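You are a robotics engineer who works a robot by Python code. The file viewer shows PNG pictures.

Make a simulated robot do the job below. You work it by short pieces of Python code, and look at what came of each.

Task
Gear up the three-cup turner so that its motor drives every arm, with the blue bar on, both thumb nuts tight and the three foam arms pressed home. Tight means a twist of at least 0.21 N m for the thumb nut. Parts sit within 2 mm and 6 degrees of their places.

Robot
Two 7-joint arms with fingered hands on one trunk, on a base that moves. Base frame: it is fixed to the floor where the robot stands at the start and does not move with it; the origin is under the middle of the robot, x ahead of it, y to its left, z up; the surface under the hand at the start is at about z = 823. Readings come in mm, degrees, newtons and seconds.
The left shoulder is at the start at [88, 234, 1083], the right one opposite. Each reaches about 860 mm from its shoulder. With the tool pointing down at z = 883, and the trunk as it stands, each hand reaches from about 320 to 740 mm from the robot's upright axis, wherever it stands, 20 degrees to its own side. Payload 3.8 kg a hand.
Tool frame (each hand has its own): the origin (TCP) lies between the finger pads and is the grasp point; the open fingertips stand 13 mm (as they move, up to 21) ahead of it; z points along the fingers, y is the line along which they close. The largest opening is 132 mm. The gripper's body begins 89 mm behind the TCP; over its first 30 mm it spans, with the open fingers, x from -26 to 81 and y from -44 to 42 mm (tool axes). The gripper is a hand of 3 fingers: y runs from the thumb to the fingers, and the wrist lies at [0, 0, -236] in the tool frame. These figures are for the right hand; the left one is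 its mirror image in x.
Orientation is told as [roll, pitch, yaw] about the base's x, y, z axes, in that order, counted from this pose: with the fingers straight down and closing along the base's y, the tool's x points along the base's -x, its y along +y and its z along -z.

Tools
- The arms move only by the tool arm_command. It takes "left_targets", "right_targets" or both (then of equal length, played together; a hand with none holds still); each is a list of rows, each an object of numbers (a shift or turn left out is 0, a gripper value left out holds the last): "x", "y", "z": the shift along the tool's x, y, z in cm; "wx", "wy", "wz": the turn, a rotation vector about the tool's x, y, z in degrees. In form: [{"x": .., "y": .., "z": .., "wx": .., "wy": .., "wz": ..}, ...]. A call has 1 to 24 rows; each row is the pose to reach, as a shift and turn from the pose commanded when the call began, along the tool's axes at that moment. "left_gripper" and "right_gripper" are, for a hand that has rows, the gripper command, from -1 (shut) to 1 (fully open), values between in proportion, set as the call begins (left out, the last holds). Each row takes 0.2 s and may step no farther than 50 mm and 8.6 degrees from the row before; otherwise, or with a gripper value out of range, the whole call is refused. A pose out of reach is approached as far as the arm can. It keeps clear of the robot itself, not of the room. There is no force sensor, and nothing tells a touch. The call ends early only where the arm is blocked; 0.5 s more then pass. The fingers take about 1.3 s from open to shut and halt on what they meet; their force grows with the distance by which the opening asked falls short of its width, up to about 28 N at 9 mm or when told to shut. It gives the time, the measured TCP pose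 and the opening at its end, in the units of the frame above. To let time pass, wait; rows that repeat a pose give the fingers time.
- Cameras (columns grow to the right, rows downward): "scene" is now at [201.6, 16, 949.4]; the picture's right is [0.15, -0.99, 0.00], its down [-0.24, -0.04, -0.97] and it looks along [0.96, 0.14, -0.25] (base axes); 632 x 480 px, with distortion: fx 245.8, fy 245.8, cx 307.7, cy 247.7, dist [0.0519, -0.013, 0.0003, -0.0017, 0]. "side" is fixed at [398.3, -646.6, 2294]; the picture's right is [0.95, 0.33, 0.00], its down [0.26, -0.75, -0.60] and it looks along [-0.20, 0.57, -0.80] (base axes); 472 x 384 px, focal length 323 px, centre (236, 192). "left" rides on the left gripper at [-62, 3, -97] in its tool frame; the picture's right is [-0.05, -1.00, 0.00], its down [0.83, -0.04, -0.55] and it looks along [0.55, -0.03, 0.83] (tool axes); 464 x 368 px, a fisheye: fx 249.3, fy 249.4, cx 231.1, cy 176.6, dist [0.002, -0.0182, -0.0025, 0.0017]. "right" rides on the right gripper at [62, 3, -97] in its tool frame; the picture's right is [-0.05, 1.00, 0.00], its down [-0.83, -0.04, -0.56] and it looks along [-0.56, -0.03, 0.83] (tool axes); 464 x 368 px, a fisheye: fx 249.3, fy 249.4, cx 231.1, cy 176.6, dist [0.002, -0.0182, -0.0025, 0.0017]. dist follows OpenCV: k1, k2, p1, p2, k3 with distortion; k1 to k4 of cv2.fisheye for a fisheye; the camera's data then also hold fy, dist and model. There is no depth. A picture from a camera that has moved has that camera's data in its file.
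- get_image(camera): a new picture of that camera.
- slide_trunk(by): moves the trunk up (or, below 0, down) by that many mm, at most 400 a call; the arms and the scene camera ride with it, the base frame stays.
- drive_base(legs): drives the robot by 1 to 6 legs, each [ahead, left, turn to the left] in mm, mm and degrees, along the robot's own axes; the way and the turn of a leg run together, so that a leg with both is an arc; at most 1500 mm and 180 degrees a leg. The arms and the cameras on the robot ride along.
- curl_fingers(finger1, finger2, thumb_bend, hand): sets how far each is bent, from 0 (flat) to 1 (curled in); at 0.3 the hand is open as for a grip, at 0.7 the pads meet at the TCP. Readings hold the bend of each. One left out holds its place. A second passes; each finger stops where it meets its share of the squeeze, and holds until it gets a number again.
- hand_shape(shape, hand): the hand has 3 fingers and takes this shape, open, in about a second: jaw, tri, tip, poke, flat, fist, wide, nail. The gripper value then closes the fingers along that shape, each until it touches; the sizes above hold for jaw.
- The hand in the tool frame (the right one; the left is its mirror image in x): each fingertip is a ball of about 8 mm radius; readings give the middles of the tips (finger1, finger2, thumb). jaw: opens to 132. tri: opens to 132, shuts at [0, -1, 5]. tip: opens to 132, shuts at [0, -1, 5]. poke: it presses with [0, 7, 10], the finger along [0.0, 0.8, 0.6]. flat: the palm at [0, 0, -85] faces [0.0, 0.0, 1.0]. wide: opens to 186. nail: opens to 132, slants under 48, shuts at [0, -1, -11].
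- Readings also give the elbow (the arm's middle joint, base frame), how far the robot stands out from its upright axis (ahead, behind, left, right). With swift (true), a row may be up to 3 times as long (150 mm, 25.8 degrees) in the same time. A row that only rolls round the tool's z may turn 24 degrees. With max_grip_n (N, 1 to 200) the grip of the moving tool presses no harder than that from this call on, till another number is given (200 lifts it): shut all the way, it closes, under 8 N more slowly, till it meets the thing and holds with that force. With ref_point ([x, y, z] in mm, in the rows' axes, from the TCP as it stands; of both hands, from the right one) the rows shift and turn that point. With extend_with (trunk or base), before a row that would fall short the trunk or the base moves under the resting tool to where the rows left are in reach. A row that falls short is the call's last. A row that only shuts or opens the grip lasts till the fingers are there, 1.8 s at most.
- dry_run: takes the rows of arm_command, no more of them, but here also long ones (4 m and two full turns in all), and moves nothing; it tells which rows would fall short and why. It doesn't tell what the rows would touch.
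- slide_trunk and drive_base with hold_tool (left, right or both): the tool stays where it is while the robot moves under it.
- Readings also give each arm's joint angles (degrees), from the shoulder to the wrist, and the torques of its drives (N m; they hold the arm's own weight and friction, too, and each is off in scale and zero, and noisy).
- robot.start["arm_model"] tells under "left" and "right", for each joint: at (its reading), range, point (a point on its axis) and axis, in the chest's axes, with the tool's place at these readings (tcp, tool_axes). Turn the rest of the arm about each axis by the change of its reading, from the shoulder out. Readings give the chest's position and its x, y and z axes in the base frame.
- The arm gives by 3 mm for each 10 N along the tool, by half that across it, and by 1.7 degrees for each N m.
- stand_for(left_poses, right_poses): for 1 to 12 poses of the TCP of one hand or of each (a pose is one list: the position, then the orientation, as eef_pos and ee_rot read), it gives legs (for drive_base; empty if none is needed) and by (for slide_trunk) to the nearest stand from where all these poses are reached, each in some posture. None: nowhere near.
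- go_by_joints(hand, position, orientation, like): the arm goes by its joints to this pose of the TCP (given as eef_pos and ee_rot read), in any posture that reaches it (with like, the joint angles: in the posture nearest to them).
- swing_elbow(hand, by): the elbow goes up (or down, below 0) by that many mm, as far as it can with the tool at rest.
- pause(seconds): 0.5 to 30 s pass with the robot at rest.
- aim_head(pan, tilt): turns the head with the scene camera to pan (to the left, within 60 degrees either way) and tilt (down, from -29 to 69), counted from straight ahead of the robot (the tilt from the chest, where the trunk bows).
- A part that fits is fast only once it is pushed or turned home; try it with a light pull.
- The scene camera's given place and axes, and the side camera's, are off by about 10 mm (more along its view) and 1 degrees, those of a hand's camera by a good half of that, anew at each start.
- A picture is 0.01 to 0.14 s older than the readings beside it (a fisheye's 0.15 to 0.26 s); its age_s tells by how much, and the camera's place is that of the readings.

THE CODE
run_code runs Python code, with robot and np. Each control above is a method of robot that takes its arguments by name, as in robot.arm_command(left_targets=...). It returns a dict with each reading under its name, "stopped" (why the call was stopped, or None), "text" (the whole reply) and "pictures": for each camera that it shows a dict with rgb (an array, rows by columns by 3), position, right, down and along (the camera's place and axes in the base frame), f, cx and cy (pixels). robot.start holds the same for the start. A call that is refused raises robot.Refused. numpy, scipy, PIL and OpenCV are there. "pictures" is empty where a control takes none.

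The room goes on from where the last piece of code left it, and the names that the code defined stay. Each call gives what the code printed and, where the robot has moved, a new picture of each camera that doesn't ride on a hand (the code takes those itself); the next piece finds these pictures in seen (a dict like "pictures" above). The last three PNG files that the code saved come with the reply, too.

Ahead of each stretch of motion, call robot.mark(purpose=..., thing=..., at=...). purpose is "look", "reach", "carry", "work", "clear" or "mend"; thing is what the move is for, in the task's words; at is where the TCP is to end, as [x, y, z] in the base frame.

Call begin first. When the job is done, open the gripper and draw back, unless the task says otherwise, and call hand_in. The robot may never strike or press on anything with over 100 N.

Request:
begin()

```text
The code runs in /workdir/runs/start0.
time_s: 0.0
left_eef_pos: [429.3, 267.5, 1075.6]
left_ee_rot: [-0.2, 0.0, 0.0]
left_width: 131.8
left_shape: jaw
left_bend: [0.3, 0.3, 0.3]
left_fingertips: [[-11.3, 74.2, 5.6], [12.1, 74.2, 3.8], [-0.1, -75.3, 3.7]]
left_joint angles: [118.9, 84.1, -52.9, 107.9, -64.4, 114.1, -30.6]
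left_joint torques: [11.1, 3.61, 4.65, -2.16, -0.02, -0.06, 0.03]
left_elbow: [274.1, 481.4, 1178.7]
right_eef_pos: [436.2, -52.0, 1096.3]
right_ee_rot: [0.1, 0.1, -0.1]
right_width: 131.7
right_shape: jaw
right_bend: [0.3, 0.3, 0.3]
right_fingertips: [[11.6, 73.7, 5.3], [-12.0, 74.3, 5.6], [-0.1, -74.7, 3.8]]
right_joint angles: [129.2, 48.0, -53.9, 94.8, 111.8, -115.2, -5.9]
right_joint torques: [14.26, 4.51, 5.91, -0.94, -0.2, -0.09, 0.05]
right_elbow: [381.3, -313.7, 1193.5]
trunk travel left (down, up): [-375.0, 107.0]
robot x, y, heading: [0.7, -0.0, 0.1]
stands out: [518.0, 280.0, 553.0, 384.0]
chest position: [41.0, 0.1, 1074.7]
chest axes: [[0.8929, 0.0, -0.4503], [0.0, 1.0, 0.0], [0.4503, 0.0, 0.8929]]
head pan, tilt: [8.5, 14.3]
at 0 s; pictures: scene, side
```

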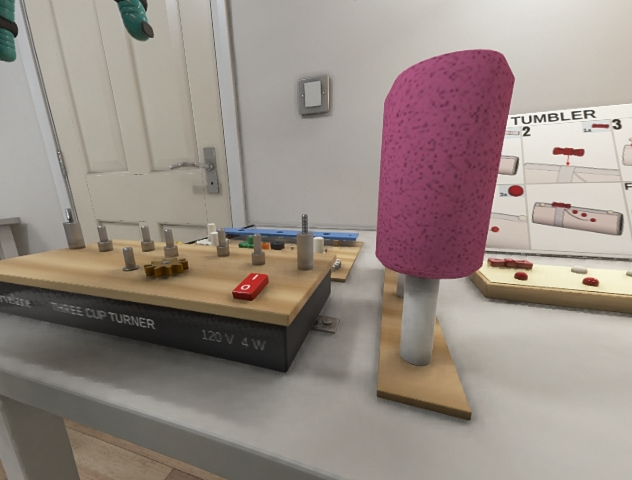

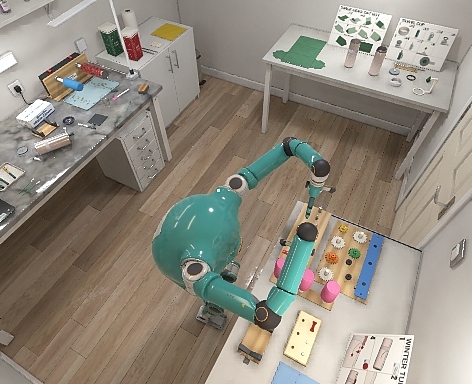

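```python
from PIL import Image
import cv2, json
print(robot.start.keys())
pics={}
for c in ['left','right','scene','side']:
    r=robot.get_image(camera=c)
    p=r['pictures'][c]
    pics[c]=p
    print(c,{k:v for k,v in p.items() if k!='rgb'})
def save(p,name,s=2):
    im=Image.fromarray(p['rgb']); im=im.resize((im.width*s,im.height*s),Image.LANCZOS); im.save(name)
save(pics['left'],'l.png');save(pics['right'],'r.png');save(pics['side'],'s.png',3)
print(robot.start['arm_model'])
print(robot.start['text'])
```

```text
dict_keys(['stopped', 'text', 'time_s', 'left_eef_pos', 'left_ee_rot', 'left_width', 'left_shape', 'left_bend', 'left_fingertips', 'left_joint angles', 'left_joint torques', 'left_elbow', 'right_eef_pos', 'right_ee_rot', 'right_width', 'right_shape', 'right_bend', 'right_fingertips', 'right_joint angles', 'right_joint torques', 'right_elbow', 'trunk travel left (down, up)', 'robot x, y, heading', 'stands out', 'chest position', 'chest axes', 'head pan, tilt', 'pictures', 'arm_model'])
left {'position': array([ 492.6,  269.9, 1174.4]), 'right': array([ 0.0539, -0.9985,  0.0012]), 'down': array([-0.8311, -0.0442,  0.5545]), 'along': array([-0.5536, -0.0309, -0.8322]), 'f': 249.3, 'cx': 231.1, 'cy': 176.6, 'fy': 249.4, 'dist': array([ 0.002 , -0.0182, -0.0025,  0.0017]), 'model': 'fisheye', 'age_s': 0.169}
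right {'position': array([ 373.8,  -50.6, 1195. ]), 'right': array([0.0552, 0.9984, 0.0015]), 'down': array([ 0.8306, -0.0467,  0.555 ]), 'along': array([ 0.5542, -0.0295, -0.8318]), 'f': 249.3, 'cx': 231.1, 'cy': 176.6, 'fy': 249.4, 'dist': array([ 0.002 , -0.0182, -0.0025,  0.0017]), 'model': 'fisheye', 'age_s': 0.22}
scene {'position': array([201.6,  16. , 949.4]), 'right': array([ 0.1483, -0.9889,  0.    ]), 'down': array([-0.2449, -0.0367, -0.9689]), 'along': array([ 0.9581,  0.1436, -0.2476]), 'f': 245.8, 'cx': 307.7, 'cy': 247.7, 'fy': 245.8, 'dist': array([ 0.0519, -0.013 ,  0.0003, -0.0017,  0.    ]), 'model': 'radial', 'age_s': 0.048}
side {'position': array([ 398.3, -646.6, 2294. ]), 'right': array([0.9451, 0.3269, 0.    ]), 'down': array([ 0.2606, -0.7533, -0.6038]), 'along': array([-0.1974,  0.5707, -0.7971]), 'f': 323.3, 'cx': 236.0, 'cy': 192.0, 'age_s': 0.103}
{'left': {'at': [118.85, 84.11, -52.94, 107.85, -64.39, 114.14, -30.58], 'range': [[-66.0, 170.0], [-23.0, 147.0], [-147.0, 147.0], [2.0, 144.0], [-164.0, 164.0], [-115.0, 115.0], [-172.0, 172.0]], 'point': [[20.0, 173.9, 0.0], [37.9, 234.0, 28.9], [71.1, 313.6, 72.7], [159.0, 482.7, 197.0], [193.8, 426.1, 271.3], [240.3, 267.3, 387.8], [265.1, 267.2, 338.7]], 'axis': [[0.0, -0.9553, -0.2955], [-0.4826, -0.2588, 0.8367], [-0.3433, -0.823, -0.4526], [0.8707, -0.0982, -0.482], [-0.23, 0.7849, -0.5753], [0.7684, 0.5093, 0.3875], [-0.4509, 0.0012, 0.8926]], 'slides': [False, False, False, False, False, False, False], 'tcp': [346.9, 267.0, 176.8], 'tool_axes': [[-0.8926, -0.0007, -0.4509], [-0.0001, 1.0, -0.0013], [0.4509, -0.0012, -0.8926]]}, 'right': {'at': [129.18, 48.04, -53.9, 94.81, 111.82, -115.17, -5.91], 'range': [[-66.0, 170.0], [-23.0, 147.0], [-147.0, 147.0], [2.0, 144.0], [-164.0, 164.0], [-115.0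, 115.0], [-172.0, 172.0]], 'point': [[20.0, -173.9, 0.0], [35.8, -233.1, 31.8], [100.2, -265.0, 96.6], [248.9, -313.5, 261.9], [258.2, -235.3, 323.2], [236.6, -53.3, 408.9], [261.3, -53.2, 359.8]], 'axis': [[0.0, -0.9553, 0.2955], [0.6317, -0.2291, -0.7406], [0.6655, -0.3296, 0.6697], [-0.7446, -0.3545, 0.5656], [-0.1066, 0.8996, 0.4235], [0.8885, -0.105, 0.4468], [0.4494, 0.0011, -0.8933]], 'slides': [False, False, False, False, False, False, False], 'tcp': [342.8, -53.0, 197.8], 'tool_axes': [[-0.8933, 0.0021, -0.4494], [0.0013, 1.0, 0.0019], [0.4494, 0.0011, -0.8933]]}}
time_s: 0.0
left_eef_pos: [429.3, 267.5, 1075.6]
left_ee_rot: [-0.2, 0.0, 0.0]
left_width: 131.8
left_shape: jaw
left_bend: [0.3, 0.3, 0.3]
left_fingertips: [[-11.3, 74.2, 5.6], [12.1, 74.2, 3.8], [-0.1, -75.3, 3.7]]
left_joint angles: [118.9, 84.1, -52.9, 107.9, -64.4, 114.1, -30.6]
left_joint torques: [11.1, 3.61, 4.65, -2.16, -0.02, -0.06, 0.03]
left_elbow: [274.1, 481.4, 1178.7]
right_eef_pos: [436.2, -52.0, 1096.3]
right_ee_rot: [0.1, 0.1, -0.1]
right_width: 131.7
right_shape: jaw
right_bend: [0.3, 0.3, 0.3]
right_fingertips: [[11.6, 73.7, 5.3], [-12.0, 74.3, 5.6], [-0.1, -74.7, 3.8]]
right_joint angles: [129.2, 48.0, -53.9, 94.8, 111.8, -115.2, -5.9]
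right_joint torques: [14.26, 4.51, 5.91, -0.94, -0.2, -0.09, 0.05]
right_elbow: [381.3, -313.7, 1193.5]
trunk travel left (down, up): [-375.0, 107.0]
robot x, y, heading: [0.7, -0.0, 0.1]
stands out: [518.0, 280.0, 553.0, 384.0]
chest position: [41.0, 0.1, 1074.7]
chest axes: [[0.8929, 0.0, -0.4503], [0.0, 1.0, 0.0], [0.4503, 0.0, 0.8929]]
head pan, tilt: [8.5, 14.3]
at 0 s; pictures: l.png, r.png, s.png
```

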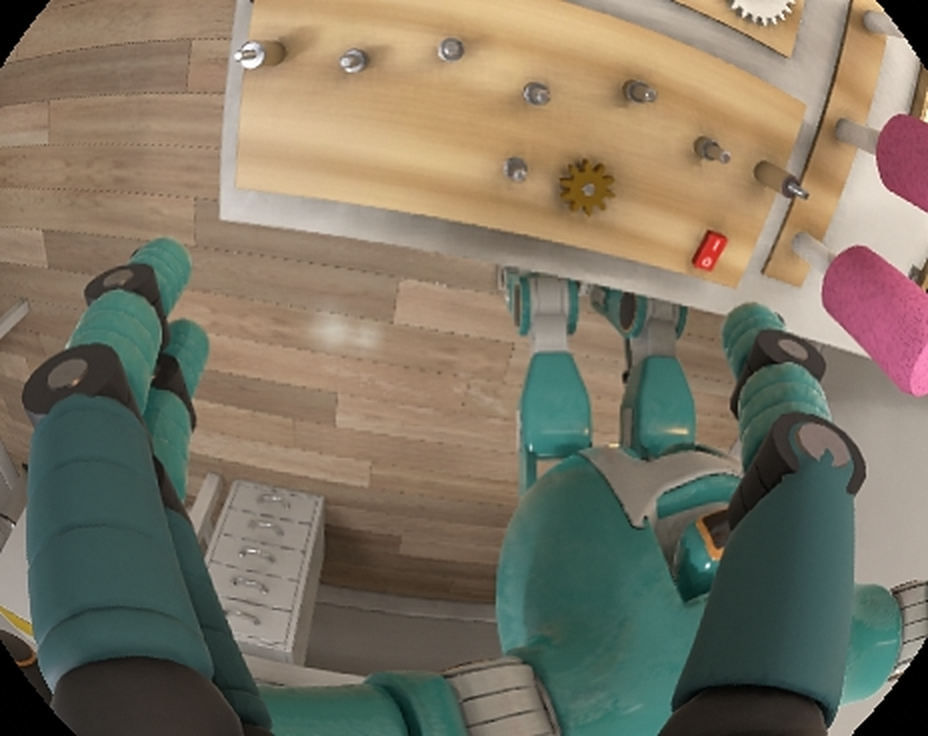

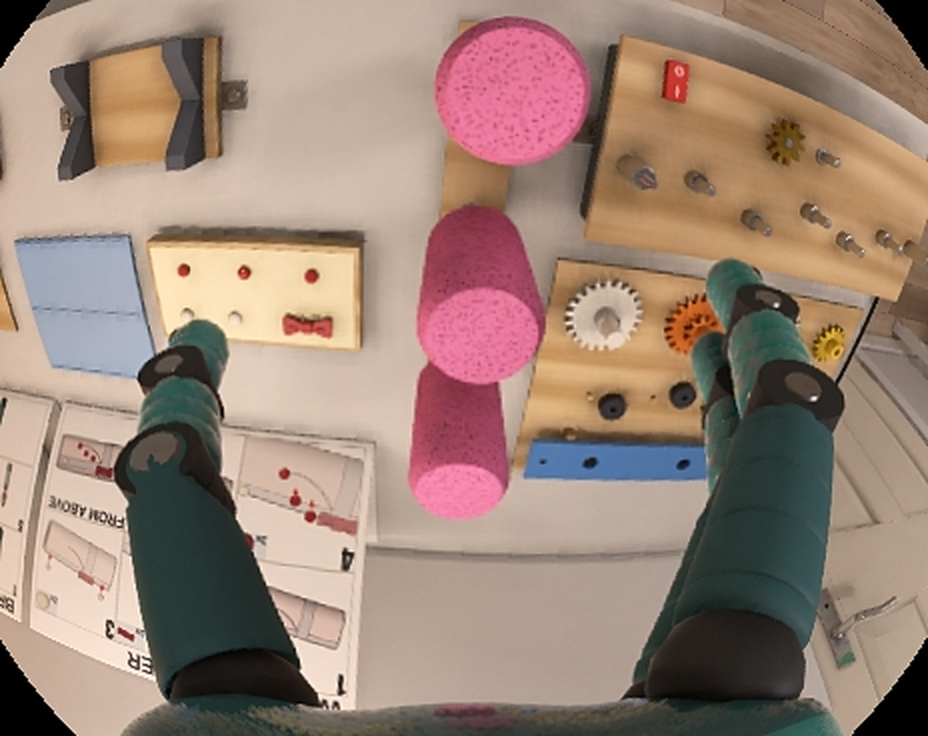

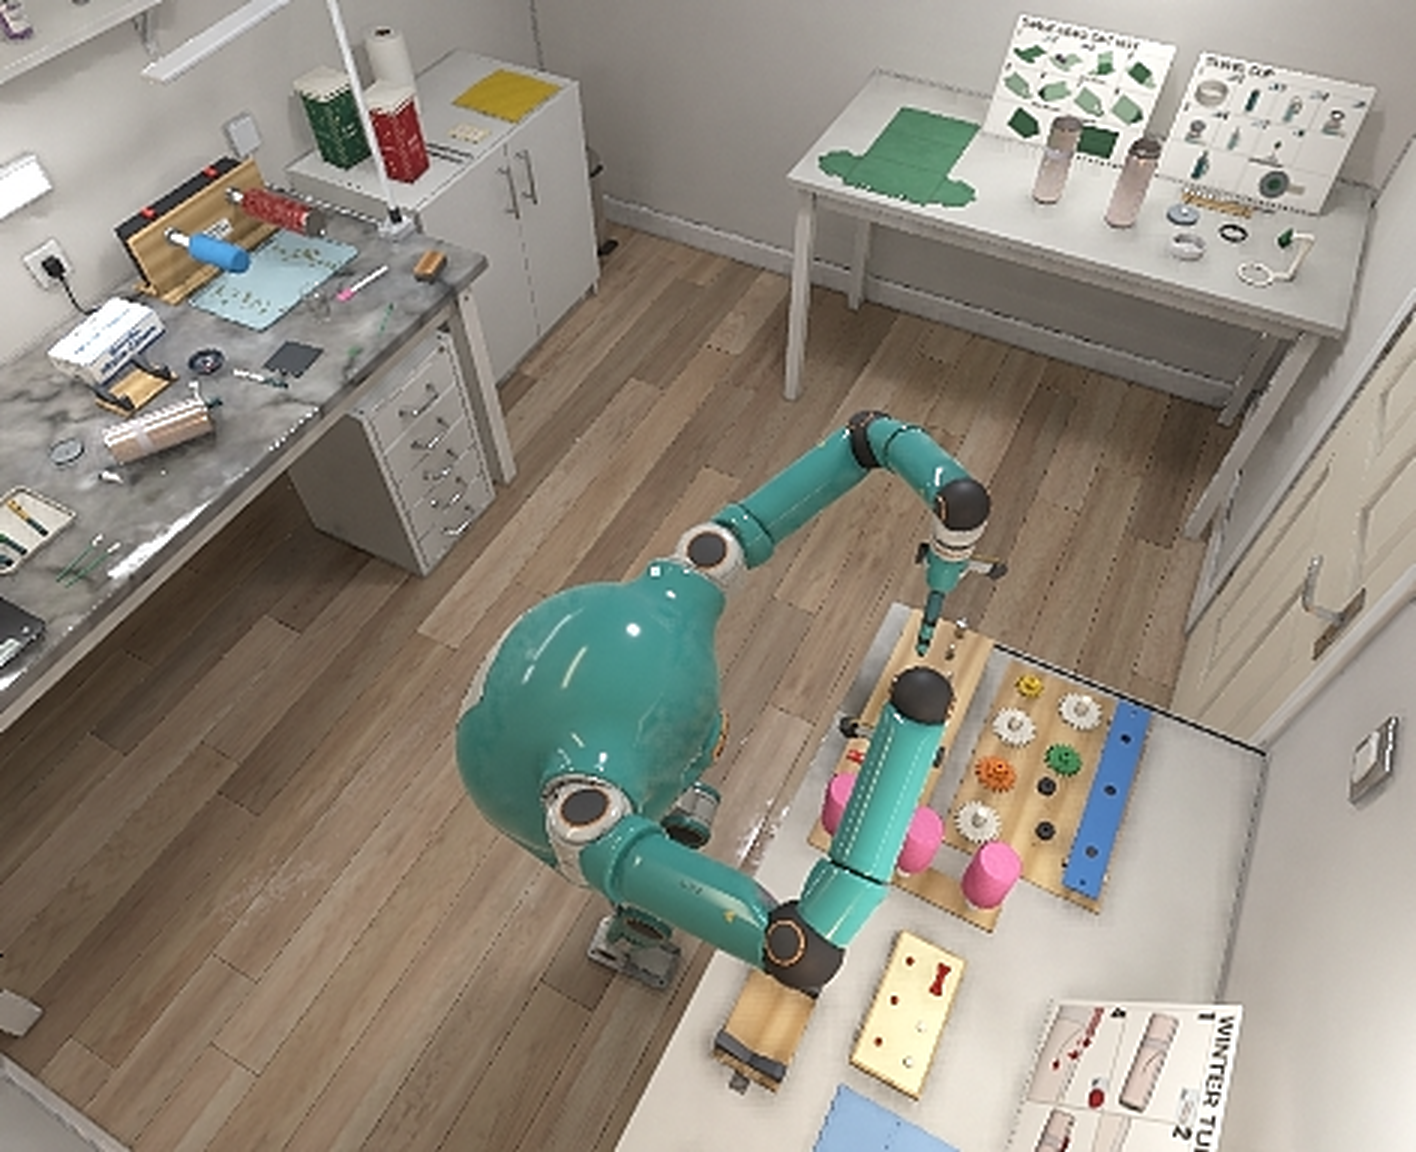

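```python
from scipy.spatial.transform import Rotation as Rot
from scipy.optimize import least_squares
def crop(p,box,s,name,grid=None):
    im=Image.fromarray(p['rgb']).crop(box); im=im.resize((int(im.width*s),int(im.height*s)),Image.BICUBIC)
    if grid:
        from PIL import ImageDraw
        d=ImageDraw.Draw(im)
        for x in range((box[0]//grid+1)*grid,box[2],grid):
            X=(x+0.5-box[0])*s; d.line([(X,0),(X,8)],fill=(255,0,0)); d.text((X+2,8),str(x),fill=(255,0,0))
        for y in range((box[1]//grid+1)*grid,box[3],grid):
            Y=(y+0.5-box[1])*s; d.line([(0,Y),(8,Y)],fill=(255,0,0)); d.text((10,Y-4),str(y),fill=(255,0,0))
    im.save(name)
def Rcam(p): return np.array([p['right'],p['down'],p['along']])
def proj(p,P):
    P=np.atleast_2d(np.array(P,float)); c=(P-p['position'])@Rcam(p).T
    m=p.get('model'); fx=p['f']; fy=p.get('fy',fx)
    if m=='fisheye':
        r=np.hypot(c[:,0],c[:,1]); th=np.arctan2(r,c[:,2]); k=p['dist']
        td=th*(1+k[0]*th**2+k[1]*th**4+k[2]*th**6+k[3]*th**8)
        x=td*c[:,0]/np.maximum(r,1e-9); y=td*c[:,1]/np.maximum(r,1e-9)
    else:
        x=c[:,0]/c[:,2]; y=c[:,1]/c[:,2]
        if m=='radial':
            k1,k2,p1,p2,k3=p['dist']; r2=x*x+y*y; f=1+k1*r2+k2*r2*r2+k3*r2**3
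            x,y=x*f+2*p1*x*y+p2*(r2+2*x*x), y*f+p1*(r2+2*y*y)+2*p2*x*y
    return np.c_[fx*x+p['cx'],fy*y+p['cy']]
def ray(p,uv):
    uv=np.atleast_2d(np.array(uv,float)); fx=p['f']; fy=p.get('fy',fx)
    x=(uv[:,0]-p['cx'])/fx; y=(uv[:,1]-p['cy'])/fy; m=p.get('model')
    if m=='fisheye':
        td=np.hypot(x,y); th=td.copy(); k=p['dist']
        for i in range(20):
            f=th*(1+k[0]*th**2+k[1]*th**4+k[2]*th**6+k[3]*th**8)-td
            df=1+3*k[0]*th**2+5*k[1]*th**4+7*k[2]*th**6+9*k[3]*th**8
            th-=f/df
        c=np.c_[np.sin(th)*x/np.maximum(td,1e-9),np.sin(th)*y/np.maximum(td,1e-9),np.cos(th)]
    else:
        if m=='radial':
            k1,k2,p1,p2,k3=p['dist']; x0,y0=x.copy(),y.copy()
            for i in range(30):
                r2=x*x+y*y; f=1+k1*r2+k2*r2*r2+k3*r2**3
                x,y=(x0-(2*p1*x*y+p2*(r2+2*x*x)))/f,(y0-(p1*(r2+2*y*y)+2*p2*x*y))/f
        c=np.c_[x,y,np.ones_like(x)]; c/=np.linalg.norm(c,axis=1)[:,None]
    return c@Rcam(p)
def onz(p,uv,z):
    d=ray(p,uv); t=(z-p['position'][2])/d[:,2]
    return p['position']+d*t[:,None]
def tri(obs):
    A=np.zeros((3,3));b=np.zeros(3);L=[]
    for p,uv in obs:
        d=ray(p,uv)[0]; M=np.eye(3)-np.outer(d,d); A+=M;b+=M@p['position'];L.append((M,p['position']))
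    X=np.linalg.solve(A,b)
    return X,[round(float(np.linalg.norm(M@(X-o))),1) for M,o in L]
np.set_printoptions(precision=1,suppress=True,linewidth=160)
crop(pics['scene'],(0,180,380,380),4,'a.png',20)
crop(pics['left'],(100,0,464,170),4,'b.png',20)
crop(pics['right'],(240,0,464,260),5,'c.png',20)
```

```text
at 0 s; pictures: a.png, b.png, c.png
```

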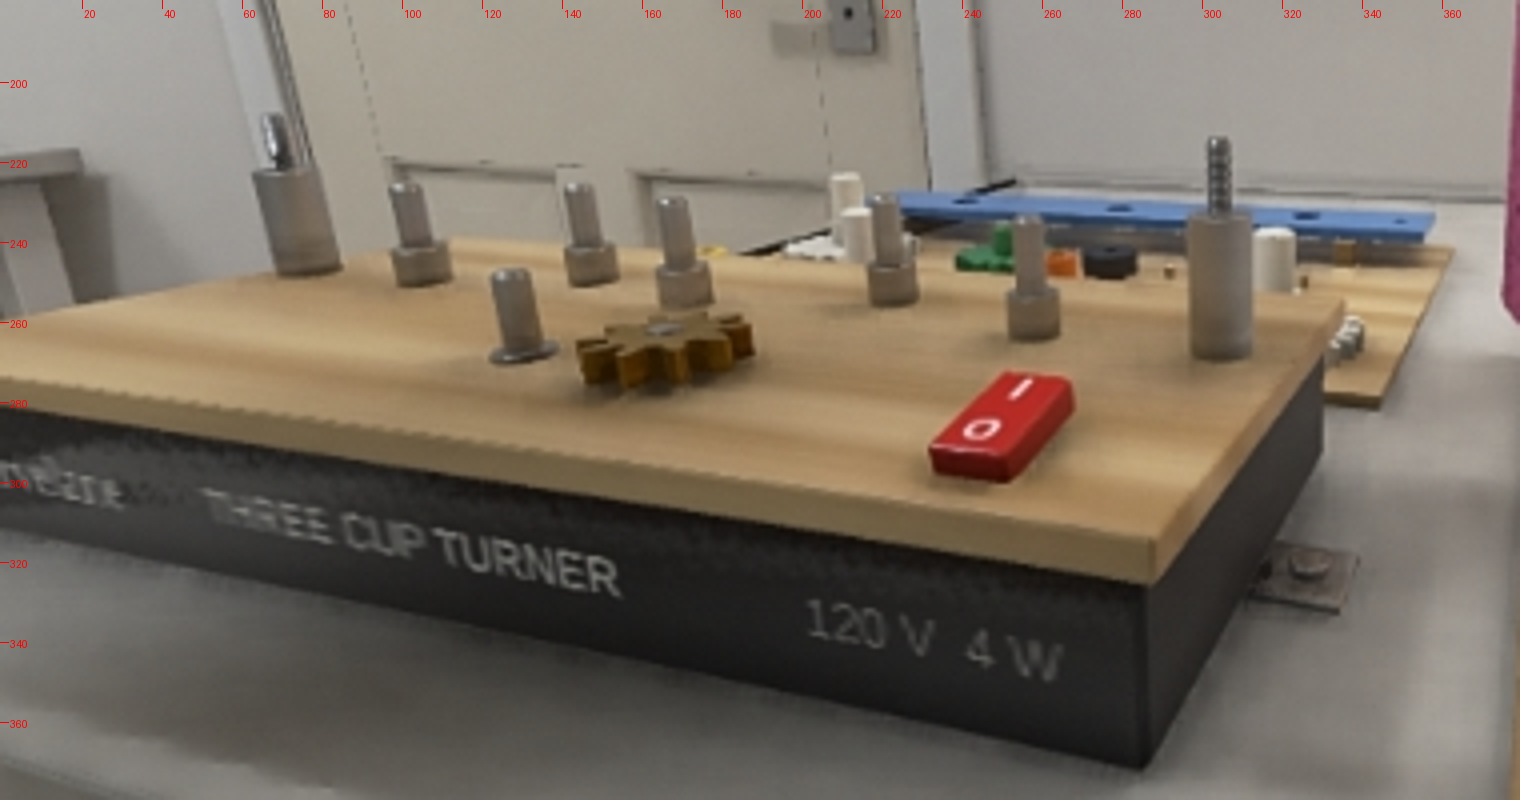

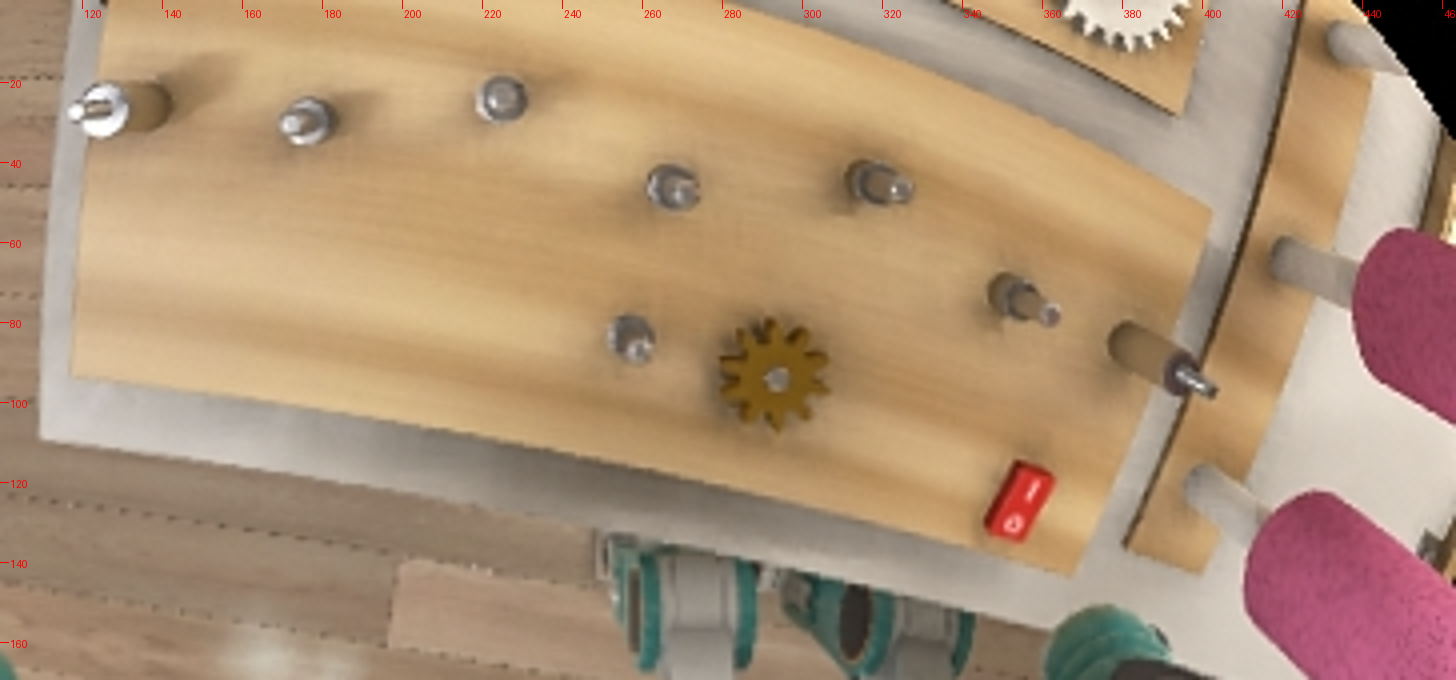

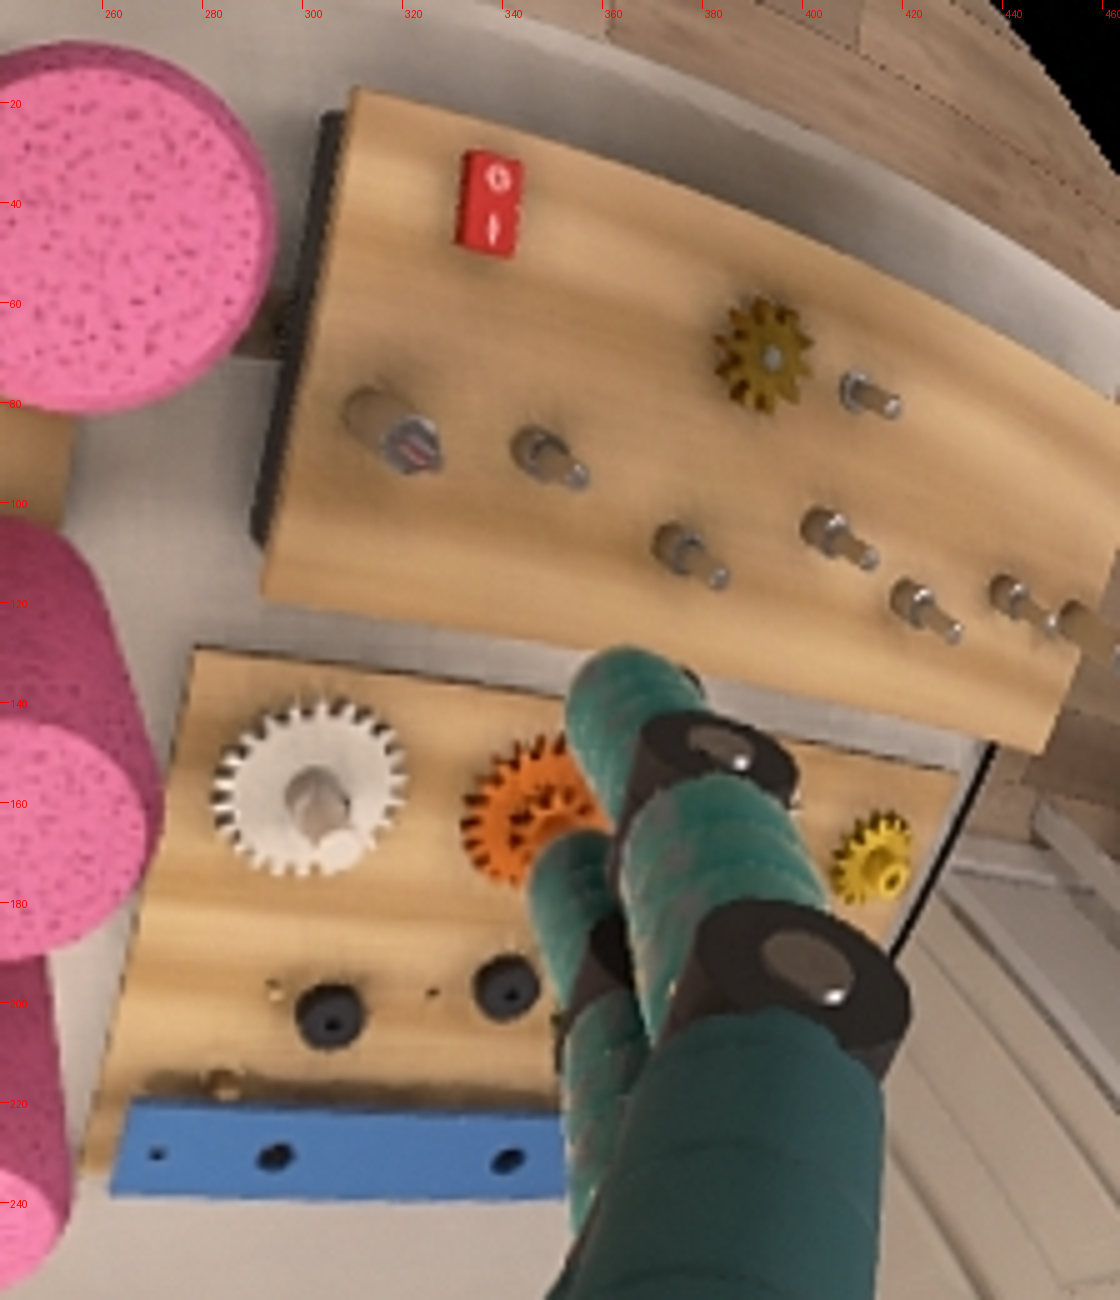

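```python
def uc(xy,o,s): return (xy[0]/s-0.5+o[0], xy[1]/s-0.5+o[1])
S={'PL':(273,115),'A':(404,185),'B':(579,186),'C':(672,200),'D':(884,197),'E':(1027,219),'PR':(1218,140),'F':(511,272),'M':(665,328),'c1':(1155,540),'c2':(1345,298)}
L={'PL':(78,113),'A':(292,125),'B':(503,100),'C':(684,193),'D':(901,190),'E':(1049,315),'PR':(1209,391),'F':(637,348),'M':(777,379),'c1':(1075,577),'c2':(1212,210)}
Rr={'PR':(428,460),'E':(577,477),'D':(717,577),'C':(867,558),'B':(952,632),'A':(1050,623),'F':(891,406),'M':(773,357),'c1':(357,87),'c2':(265,595)}
for k in S:
    obs=[(pics['scene'],uc(S[k],(0,180),4)),(pics['left'],uc(L[k],(100,0),4))]
    if k in Rr: obs.append((pics['right'],uc(Rr[k],(240,0),5)))
    print(k,*tri(obs), tri(obs[1:]) if len(obs)>2 else '')
crop(pics['side'],(260,190,400,320),9,'a.png',10)
```

```text
PL [499.  387.8 915.3] [1.2, 1.2] 
A [489.4 332.5 891.7] [3.8, 2.4, 4.3] (array([490.9, 335.2, 883.9]), [0.7, 0.7])
B [496.2 275.9 892.3] [3.8, 2.7, 3.9] (array([497.6, 276.6, 886.2]), [1.4, 1.4])
C [473.3 225.6 893.2] [3.8, 2.9, 3.7] (array([474.3, 225.3, 887.9]), [1.7, 1.7])
D [483.3 164.3 894.8] [2.8, 3.2, 3.5] (array([484. , 163.4, 890.9]), [2.5, 2.5])
E [455.7 109.9 895.9] [1.5, 2.6, 2.6] (array([455.8, 109.2, 893.9]), [2.3, 2.3])
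PR [447.4  56.8 918.7] [1.7, 2.7, 2.8] (array([447.5,  56.6, 915.8]), [2.2, 2.2])
F [424.8 233.8 882.7] [4.5, 2.9, 3.3] (array([425.6, 233.1, 878.2]), [1.1, 1.1])
M [417.4 188.1 873.1] [3.4, 2.7, 2.0] (array([418. , 186.9, 871. ]), [1.3, 1.3])
c1 [355.3  52.4 861.9] [1.3, 2.5, 1.8] (array([356.1,  52.6, 864.6]), [1.8, 1.8])
c2 [504.5  28.5 863.1] [3.4, 3.9, 5.1] (array([504.6,  30.4, 862.2]), [4.2, 4.2])
at 0 s; pictures: a.png
```

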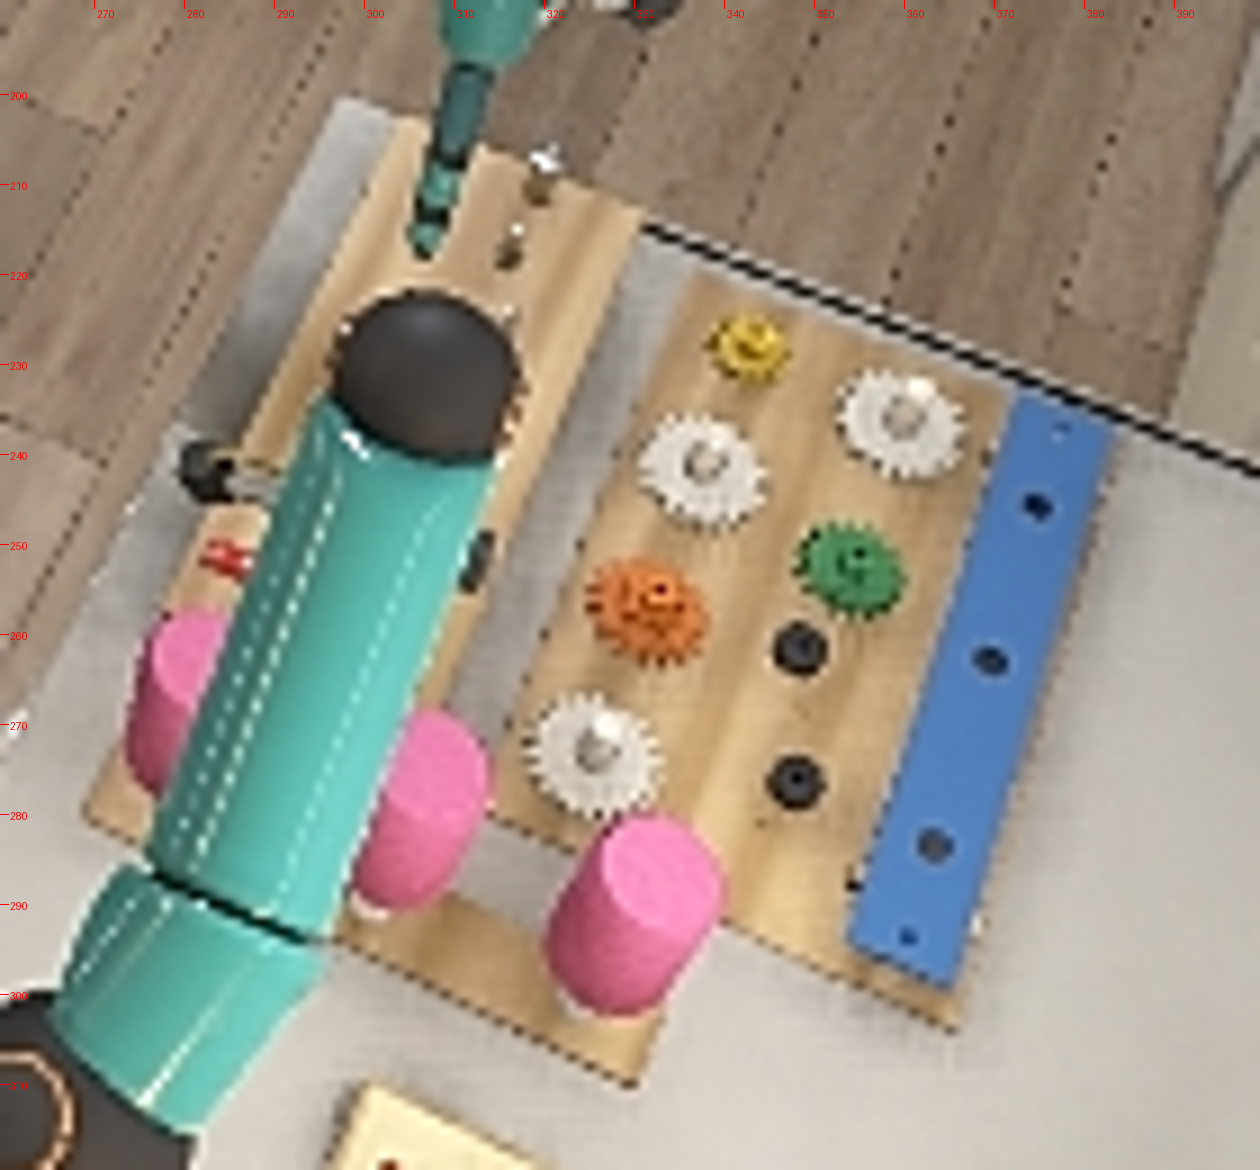

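```python
sd={'yellow':(750,350),'w1':(902,424),'w2':(704,470),'green':(850,570),'orange':(646,610),'w3':(594,756),'n1':(800,648),'n2':(796,782),'hL':(1060,430),'h1':(1037,506),'h2':(990,661),'h3':(935,846),'hR':(908,937)}
rt={'yellow':(872,858),'orange':(545,812),'w3':(310,788),'n1':(508,990),'n2':(331,1020),'h2':(508,1161),'h3':(276,1157),'hR':(157,1154)}
for k in sd:
    z=845 if k[0]=='h' else 838
    a=onz(pics['side'],uc(sd[k],(260,190),9),z)[0]
    b=onz(pics['right'],uc(rt[k],(240,0),5),z)[0] if k in rt else None
    print(k,a,b)
# foam tops
ft=[((512,92),(190,655)),((478,335),(440,760)),((459,487),(660,870))]
for a,b in ft:
    print(tri([(pics['right'],uc(a,(0,0),2)),(pics['side'],uc(b,(260,190),9))]))
print(tri([(pics['scene'],(415.5,360)),(pics['left'],uc((1200,483),(100,0),4))]))
crop(pics['scene'],(340,30,540,430),3,'a.png',20)
crop(pics['right'],(190,0,310,270),4,'b.png',20)
```

```text
yellow [641.1 353.1 838. ] [619.4 319.8 838. ]
w1 [729.4 332.2 838. ] None
w2 [627.4 265.8 838. ] None
green [712.3 229.9 838. ] None
orange [610.2 169.2 838. ] [591.9 148.3 838. ]
w3 [597.6  76.3 838. ] [578.9  57.2 838. ]
n1 [692.3 174.  838. ] [673.2 150.1 838. ]
n2 [700.1  96.5 838. ] [681.9  76.8 838. ]
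hL [812.6 352.7 845. ] None
h1 [804.3 299.2 845. ] None
h2 [788.1 195.7 845. ] [765.8 170.1 845. ]
h3 [770.7  81.4 845. ] [749.1  60.8 845. ]
hR [762.6  28.4 845. ] [742.2  10.4 845. ]
(array([ 384.1,  -36.4, 1040.9]), [0.2, 0.2])
(array([ 499.7,  -42.3, 1005.7]), [11.4, 11.4])
(array([608.6, -58. , 998.2]), [9.7, 9.7])
(array([388.4, -44.5, 808.6]), [1.3, 1.3])
at 0 s; pictures: a.png, b.png
```

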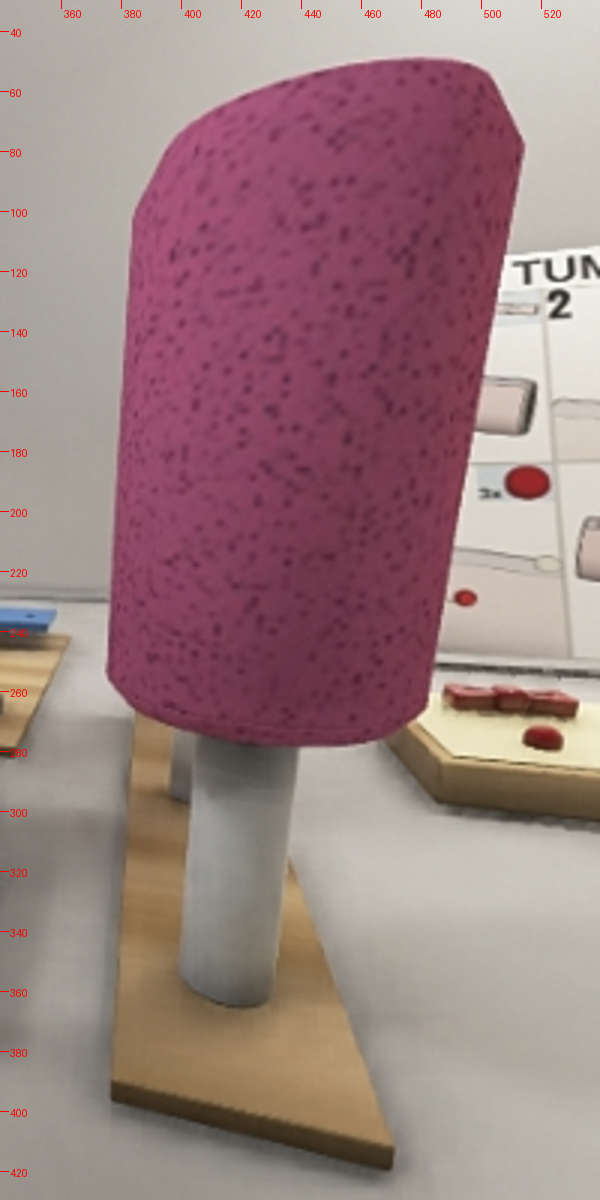

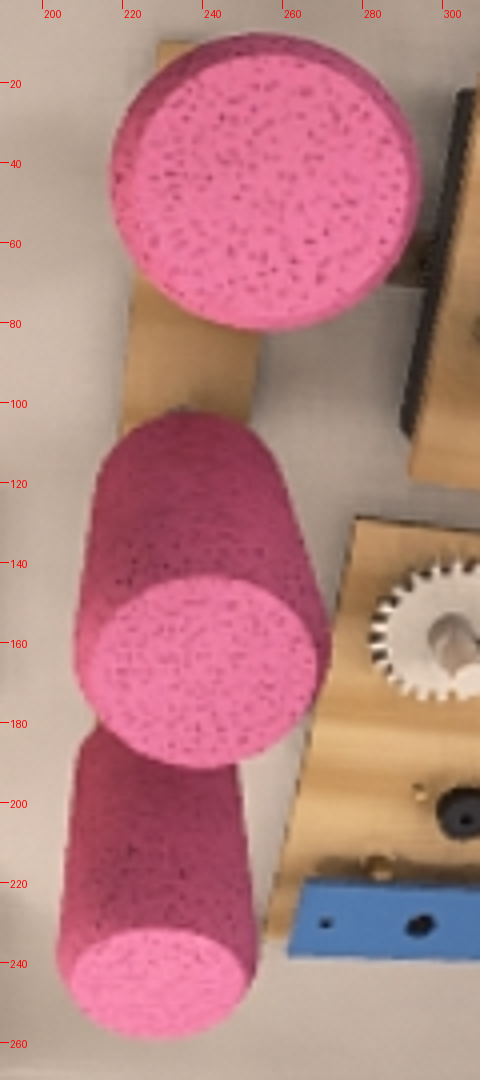

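```python
import pickle, copy
R0=np.diag([-1.,1,-1])
def rpy2R(e): return Rot.from_euler('xyz',e,degrees=True).as_matrix()@R0
def R2rpy(R): return Rot.from_matrix(R@R0).as_euler('xyz',degrees=True)
def Ryaw(y): return rpy2R([0,0,y])
st={'last':robot.start}
cmd={h:[np.array(robot.start[h+'_eef_pos'],float),rpy2R(robot.start[h+'_ee_rot'])] for h in ['left','right']}
def meas(h,r=None):
    r=r or st['last']; return np.array(r[h+'_eef_pos'],float),rpy2R(r[h+'_ee_rot'])
def g4w(w): return float(np.clip(w/66.0-1,-1,1))
def mkrows(h,poses):
    p0,Rr=cmd[h]; rows=[]
    for p,R in poses:
        d=Rr.T@(np.array(p)-p0)/10; w=Rot.from_matrix(Rr.T@R).as_rotvec(degrees=True)
        rows.append(dict(x=float(d[0]),y=float(d[1]),z=float(d[2]),wx=float(w[0]),wy=float(w[1]),wz=float(w[2])))
    return rows
def interp(a,b,step=40,astep=7.5,n=None):
    p0,Ra=a; p1,Rb=b; p1=np.array(p1,float); w=Rot.from_matrix(Ra.T@Rb).as_rotvec()
    if n is None: n=max(1,int(np.ceil(max(np.linalg.norm(p1-p0)/step,np.degrees(np.linalg.norm(w))/astep)-1e-6)))
    return [(p0+(p1-p0)*i/n,Ra@Rot.from_rotvec(w*i/n).as_matrix()) for i in range(1,n+1)]
def show(h,r=None):
    r=r or st['last']; p,R=meas(h,r)
    print(f"t={r['time_s']} {h} pos",p,'rot',r[h+'_ee_rot'],'w',r[h+'_width'],'meas-cmd',p-cmd[h][0],'stopped',r['stopped'])
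def play(h,poses,grip=None,quiet=False,**kw):
    assert len(poses)<=24,len(poses)
    a={h+'_targets':mkrows(h,poses)}
    if grip is not None: a[h+'_gripper']=grip
    r=robot.arm_command(**a,**kw); st['last']=r
    cmd[h]=[np.array(poses[-1][0],float),poses[-1][1]]
    if r['stopped']: print('STOPPED',r['text'])
    if not quiet: show(h)
    return r
def path(h,wps):
    cur=cmd[h]; out=[]
    for w in wps:
        p,y=w[0],w[1]; R=Ryaw(y) if np.isscalar(y) else y
        step=w[2] if len(w)>2 else 40
        seg=interp(cur,(p,R),step); out+=seg; cur=seg[-1]
    return out
def go(h,wps,grip=None,**kw): return play(h,path(h,wps),grip,**kw)
def dry(h,wps):
    r=robot.dry_run(**{h+'_targets':mkrows(h,[(np.array(w[0],float),Ryaw(w[1]) if np.isscalar(w[1]) else w[1]) for w in wps])}); print(r['text']); return r
shots=[]
def snap(c,tag=''):
    r=robot.get_image(camera=c); p=r['pictures'][c]; p['cam']=c; p['tag']=tag
    p['read']={k:v for k,v in r.items() if k not in('pictures','text')}
    if c in('left','right'):
        rr=r if (c+'_eef_pos') in r else st['last']
        p['tcp'],p['R']=meas(c,rr); p['tips']=np.array(rr[c+'_fingertips'])
    shots.append(p); print('shot',len(shots)-1,c,tag); return p
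for c in ['left','right']:
    p=pics[c]; p['cam']=c; p['tcp'],p['R']=meas(c,robot.start); p['tips']=np.array(robot.start[c+'_fingertips']); p['tag']='start'; shots.append(p)
for c in ['scene','side']:
    p=pics[c]; p['cam']=c; p['tag']='start'; shots.append(p)
dry('left',[((520,255,1040),-5),((610,215,1010),-9),((595,152,940),-9),((595,152,860),-9)])
dry('left',[((765,175,900),-9),((765,175,850),-9)])
dry('left',[((715,315,900),-9),((715,315,850),-9)])
robot.mark(purpose='reach',thing='orange gear',at=[595,152,858])
r=go('left',[((520,255,1030),-4)],grip=g4w(50))
print(r['text'])
p=snap('left','way1'); save(p,'a.png',2); print(p['read'].keys())
```

```text
every row is in reach
left fingertips at the last pose, as now bent (base frame): [[620.0, 223.0, 855.0], [596.0, 227.0, 855.0], [585.0, 78.0, 856.0]]
left hand would fall short: row 1, 2 (row 1: the arm is stretched; short by 72.0 mm and 2.0 degrees; no clear posture reaches the last pose from here; it does with the base 100.0 mm ahead and 0.0 to the left and the trunk moved by -150.0; it does with the tool turned by [-5.0, -30.0, 0.0] degrees about the base axes; with extend_with the robot looks for a place from which the rows are in reach)
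left fingertips at the last pose, as now bent (base frame): [[790.0, 246.0, 846.0], [766.0, 250.0, 846.0], [755.0, 101.0, 846.0]]
left hand would fall short: row 1, 2 (row 1: the arm is stretched; short by 15.0 mm and 0.0 degrees; the last pose is in reach with the trunk moved by -100.0 mm; with extend_with the robot looks for a place from which the rows are in reach)
left fingertips at the last pose, as now bent (base frame): [[740.0, 386.0, 846.0], [716.0, 390.0, 846.0], [705.0, 241.0, 847.0]]
t=1.1 left pos [ 521.4  255.1 1030.1] rot [0.0, 0.1, -3.8] w 82.2 meas-cmd [1.4 0.1 0.1] stopped None
time_s: 1.1
left_eef_pos: [521.4, 255.1, 1030.1]
left_ee_rot: [0.0, 0.1, -3.8]
left_width: 82.2
left_shape: jaw
left_bend: [0.49, 0.49, 0.42]
left_fingertips: [[-12.3, 43.1, 6.0], [11.8, 43.0, 5.5], [-0.2, -53.0, 5.3]]
left_joint angles: [119.9, 74.7, -64.5, 92.6, -74.4, 107.6, -44.7]
left_joint torques: [13.31, 4.58, 5.7, -1.39, -0.11, -0.14, 0.07]
left_elbow: [314.6, 448.5, 1168.4]
right_eef_pos: [436.4, -52.0, 1096.3]
right_ee_rot: [0.0, 0.1, -0.1]
right_width: 131.7
right_shape: jaw
right_bend: [0.3, 0.3, 0.3]
right_fingertips: [[11.6, 73.7, 5.3], [-12.0, 74.3, 5.6], [-0.1, -74.7, 3.8]]
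right_joint angles: [129.3, 48.0, -53.9, 94.7, 111.9, -115.3, -5.9]
right_joint torques: [14.03, 4.25, 5.79, -1.03, -0.2, 0.08, 0.06]
right_elbow: [381.3, -313.7, 1193.5]
left joints allow a turn about the tool's z of: [120.0, -220.0]
trunk travel left (down, up): [-375.0, 107.0]
robot x, y, heading: [0.7, -0.0, 0.1]
stands out: [609.0, 280.0, 516.0, 384.0]
chest position: [41.3, 0.1, 1074.8]
chest axes: [[0.8922, 0.0001, -0.4516], [-0.0001, 1.0, 0.0], [0.4516, 0.0, 0.8922]]
head pan, tilt: [8.5, 14.3]
shot 4 left way1
dict_keys(['stopped', 'taken'])
at 2 s; pictures: scene, side, a.png
```

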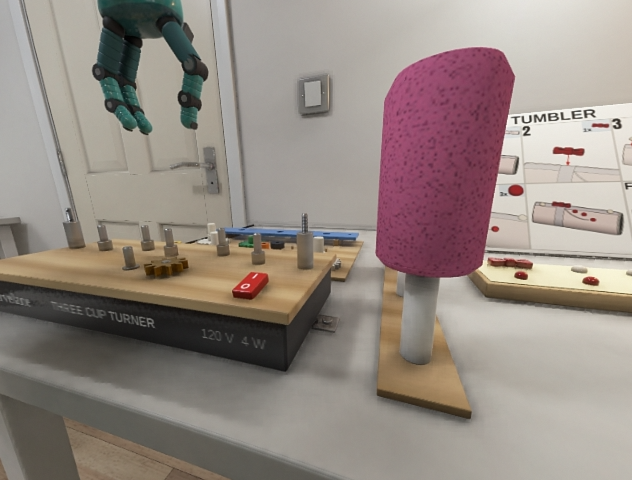

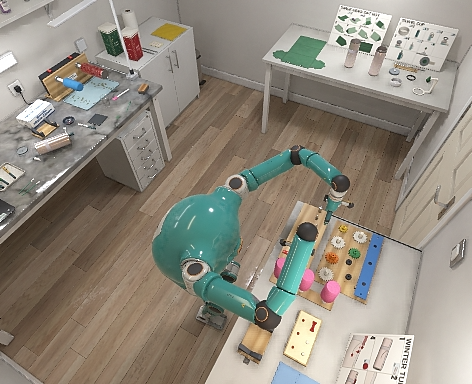

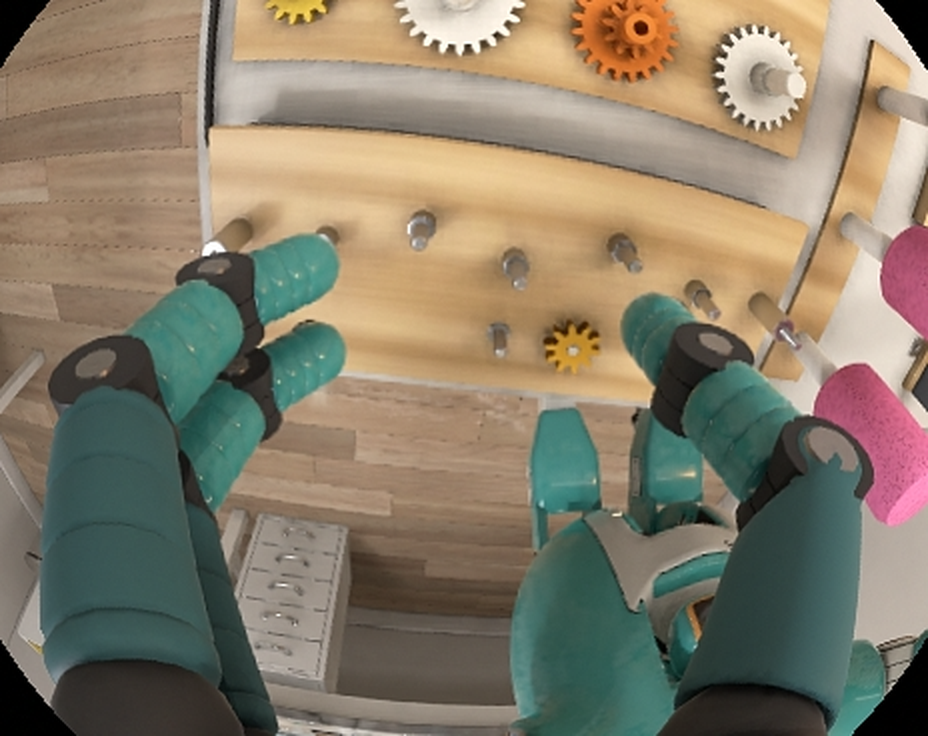

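```python
p=snap('left','way1b'); print(p['read'],p['age_s'])
np.set_printoptions(precision=2,suppress=True,linewidth=160)
for q in [shots[0],shots[4],shots[5],shots[1]]:
    print(q['position'],q['R'].T@(q['position']-q['tcp']), Rot.from_matrix(q['R'].T@Rcam(q).T).as_euler('xyz',degrees=True))
r=robot.dry_run(left_targets=[{'x':0}]); print(r.keys())
crop(p,(100,0,464,210),4,'a.png',20)
```

```text
shot 5 left way1b
{'stopped': None, 'taken': ''} 0.192
[ 492.6  269.9 1174.4] [-63.3    2.06 -98.81] [-33.66  -0.13 -93.09]
[ 584.4  253.6 1127.7] [-62.79   2.68 -97.71] [-33.59  -0.04 -92.69]
[ 584.1  253.6 1127.8] [-62.49   2.66 -97.81] [-33.59  -0.03 -92.62]
[ 373.8  -50.6 1195. ] [ 62.57   1.46 -98.59] [-33.82  -0.01  93.06]
dict_keys(['stopped', 'text', 'every row is in reach', 'left fingertips at the last pose, as now bent (base frame)', 'pictures'])
at 2 s; pictures: scene, side, a.png
```

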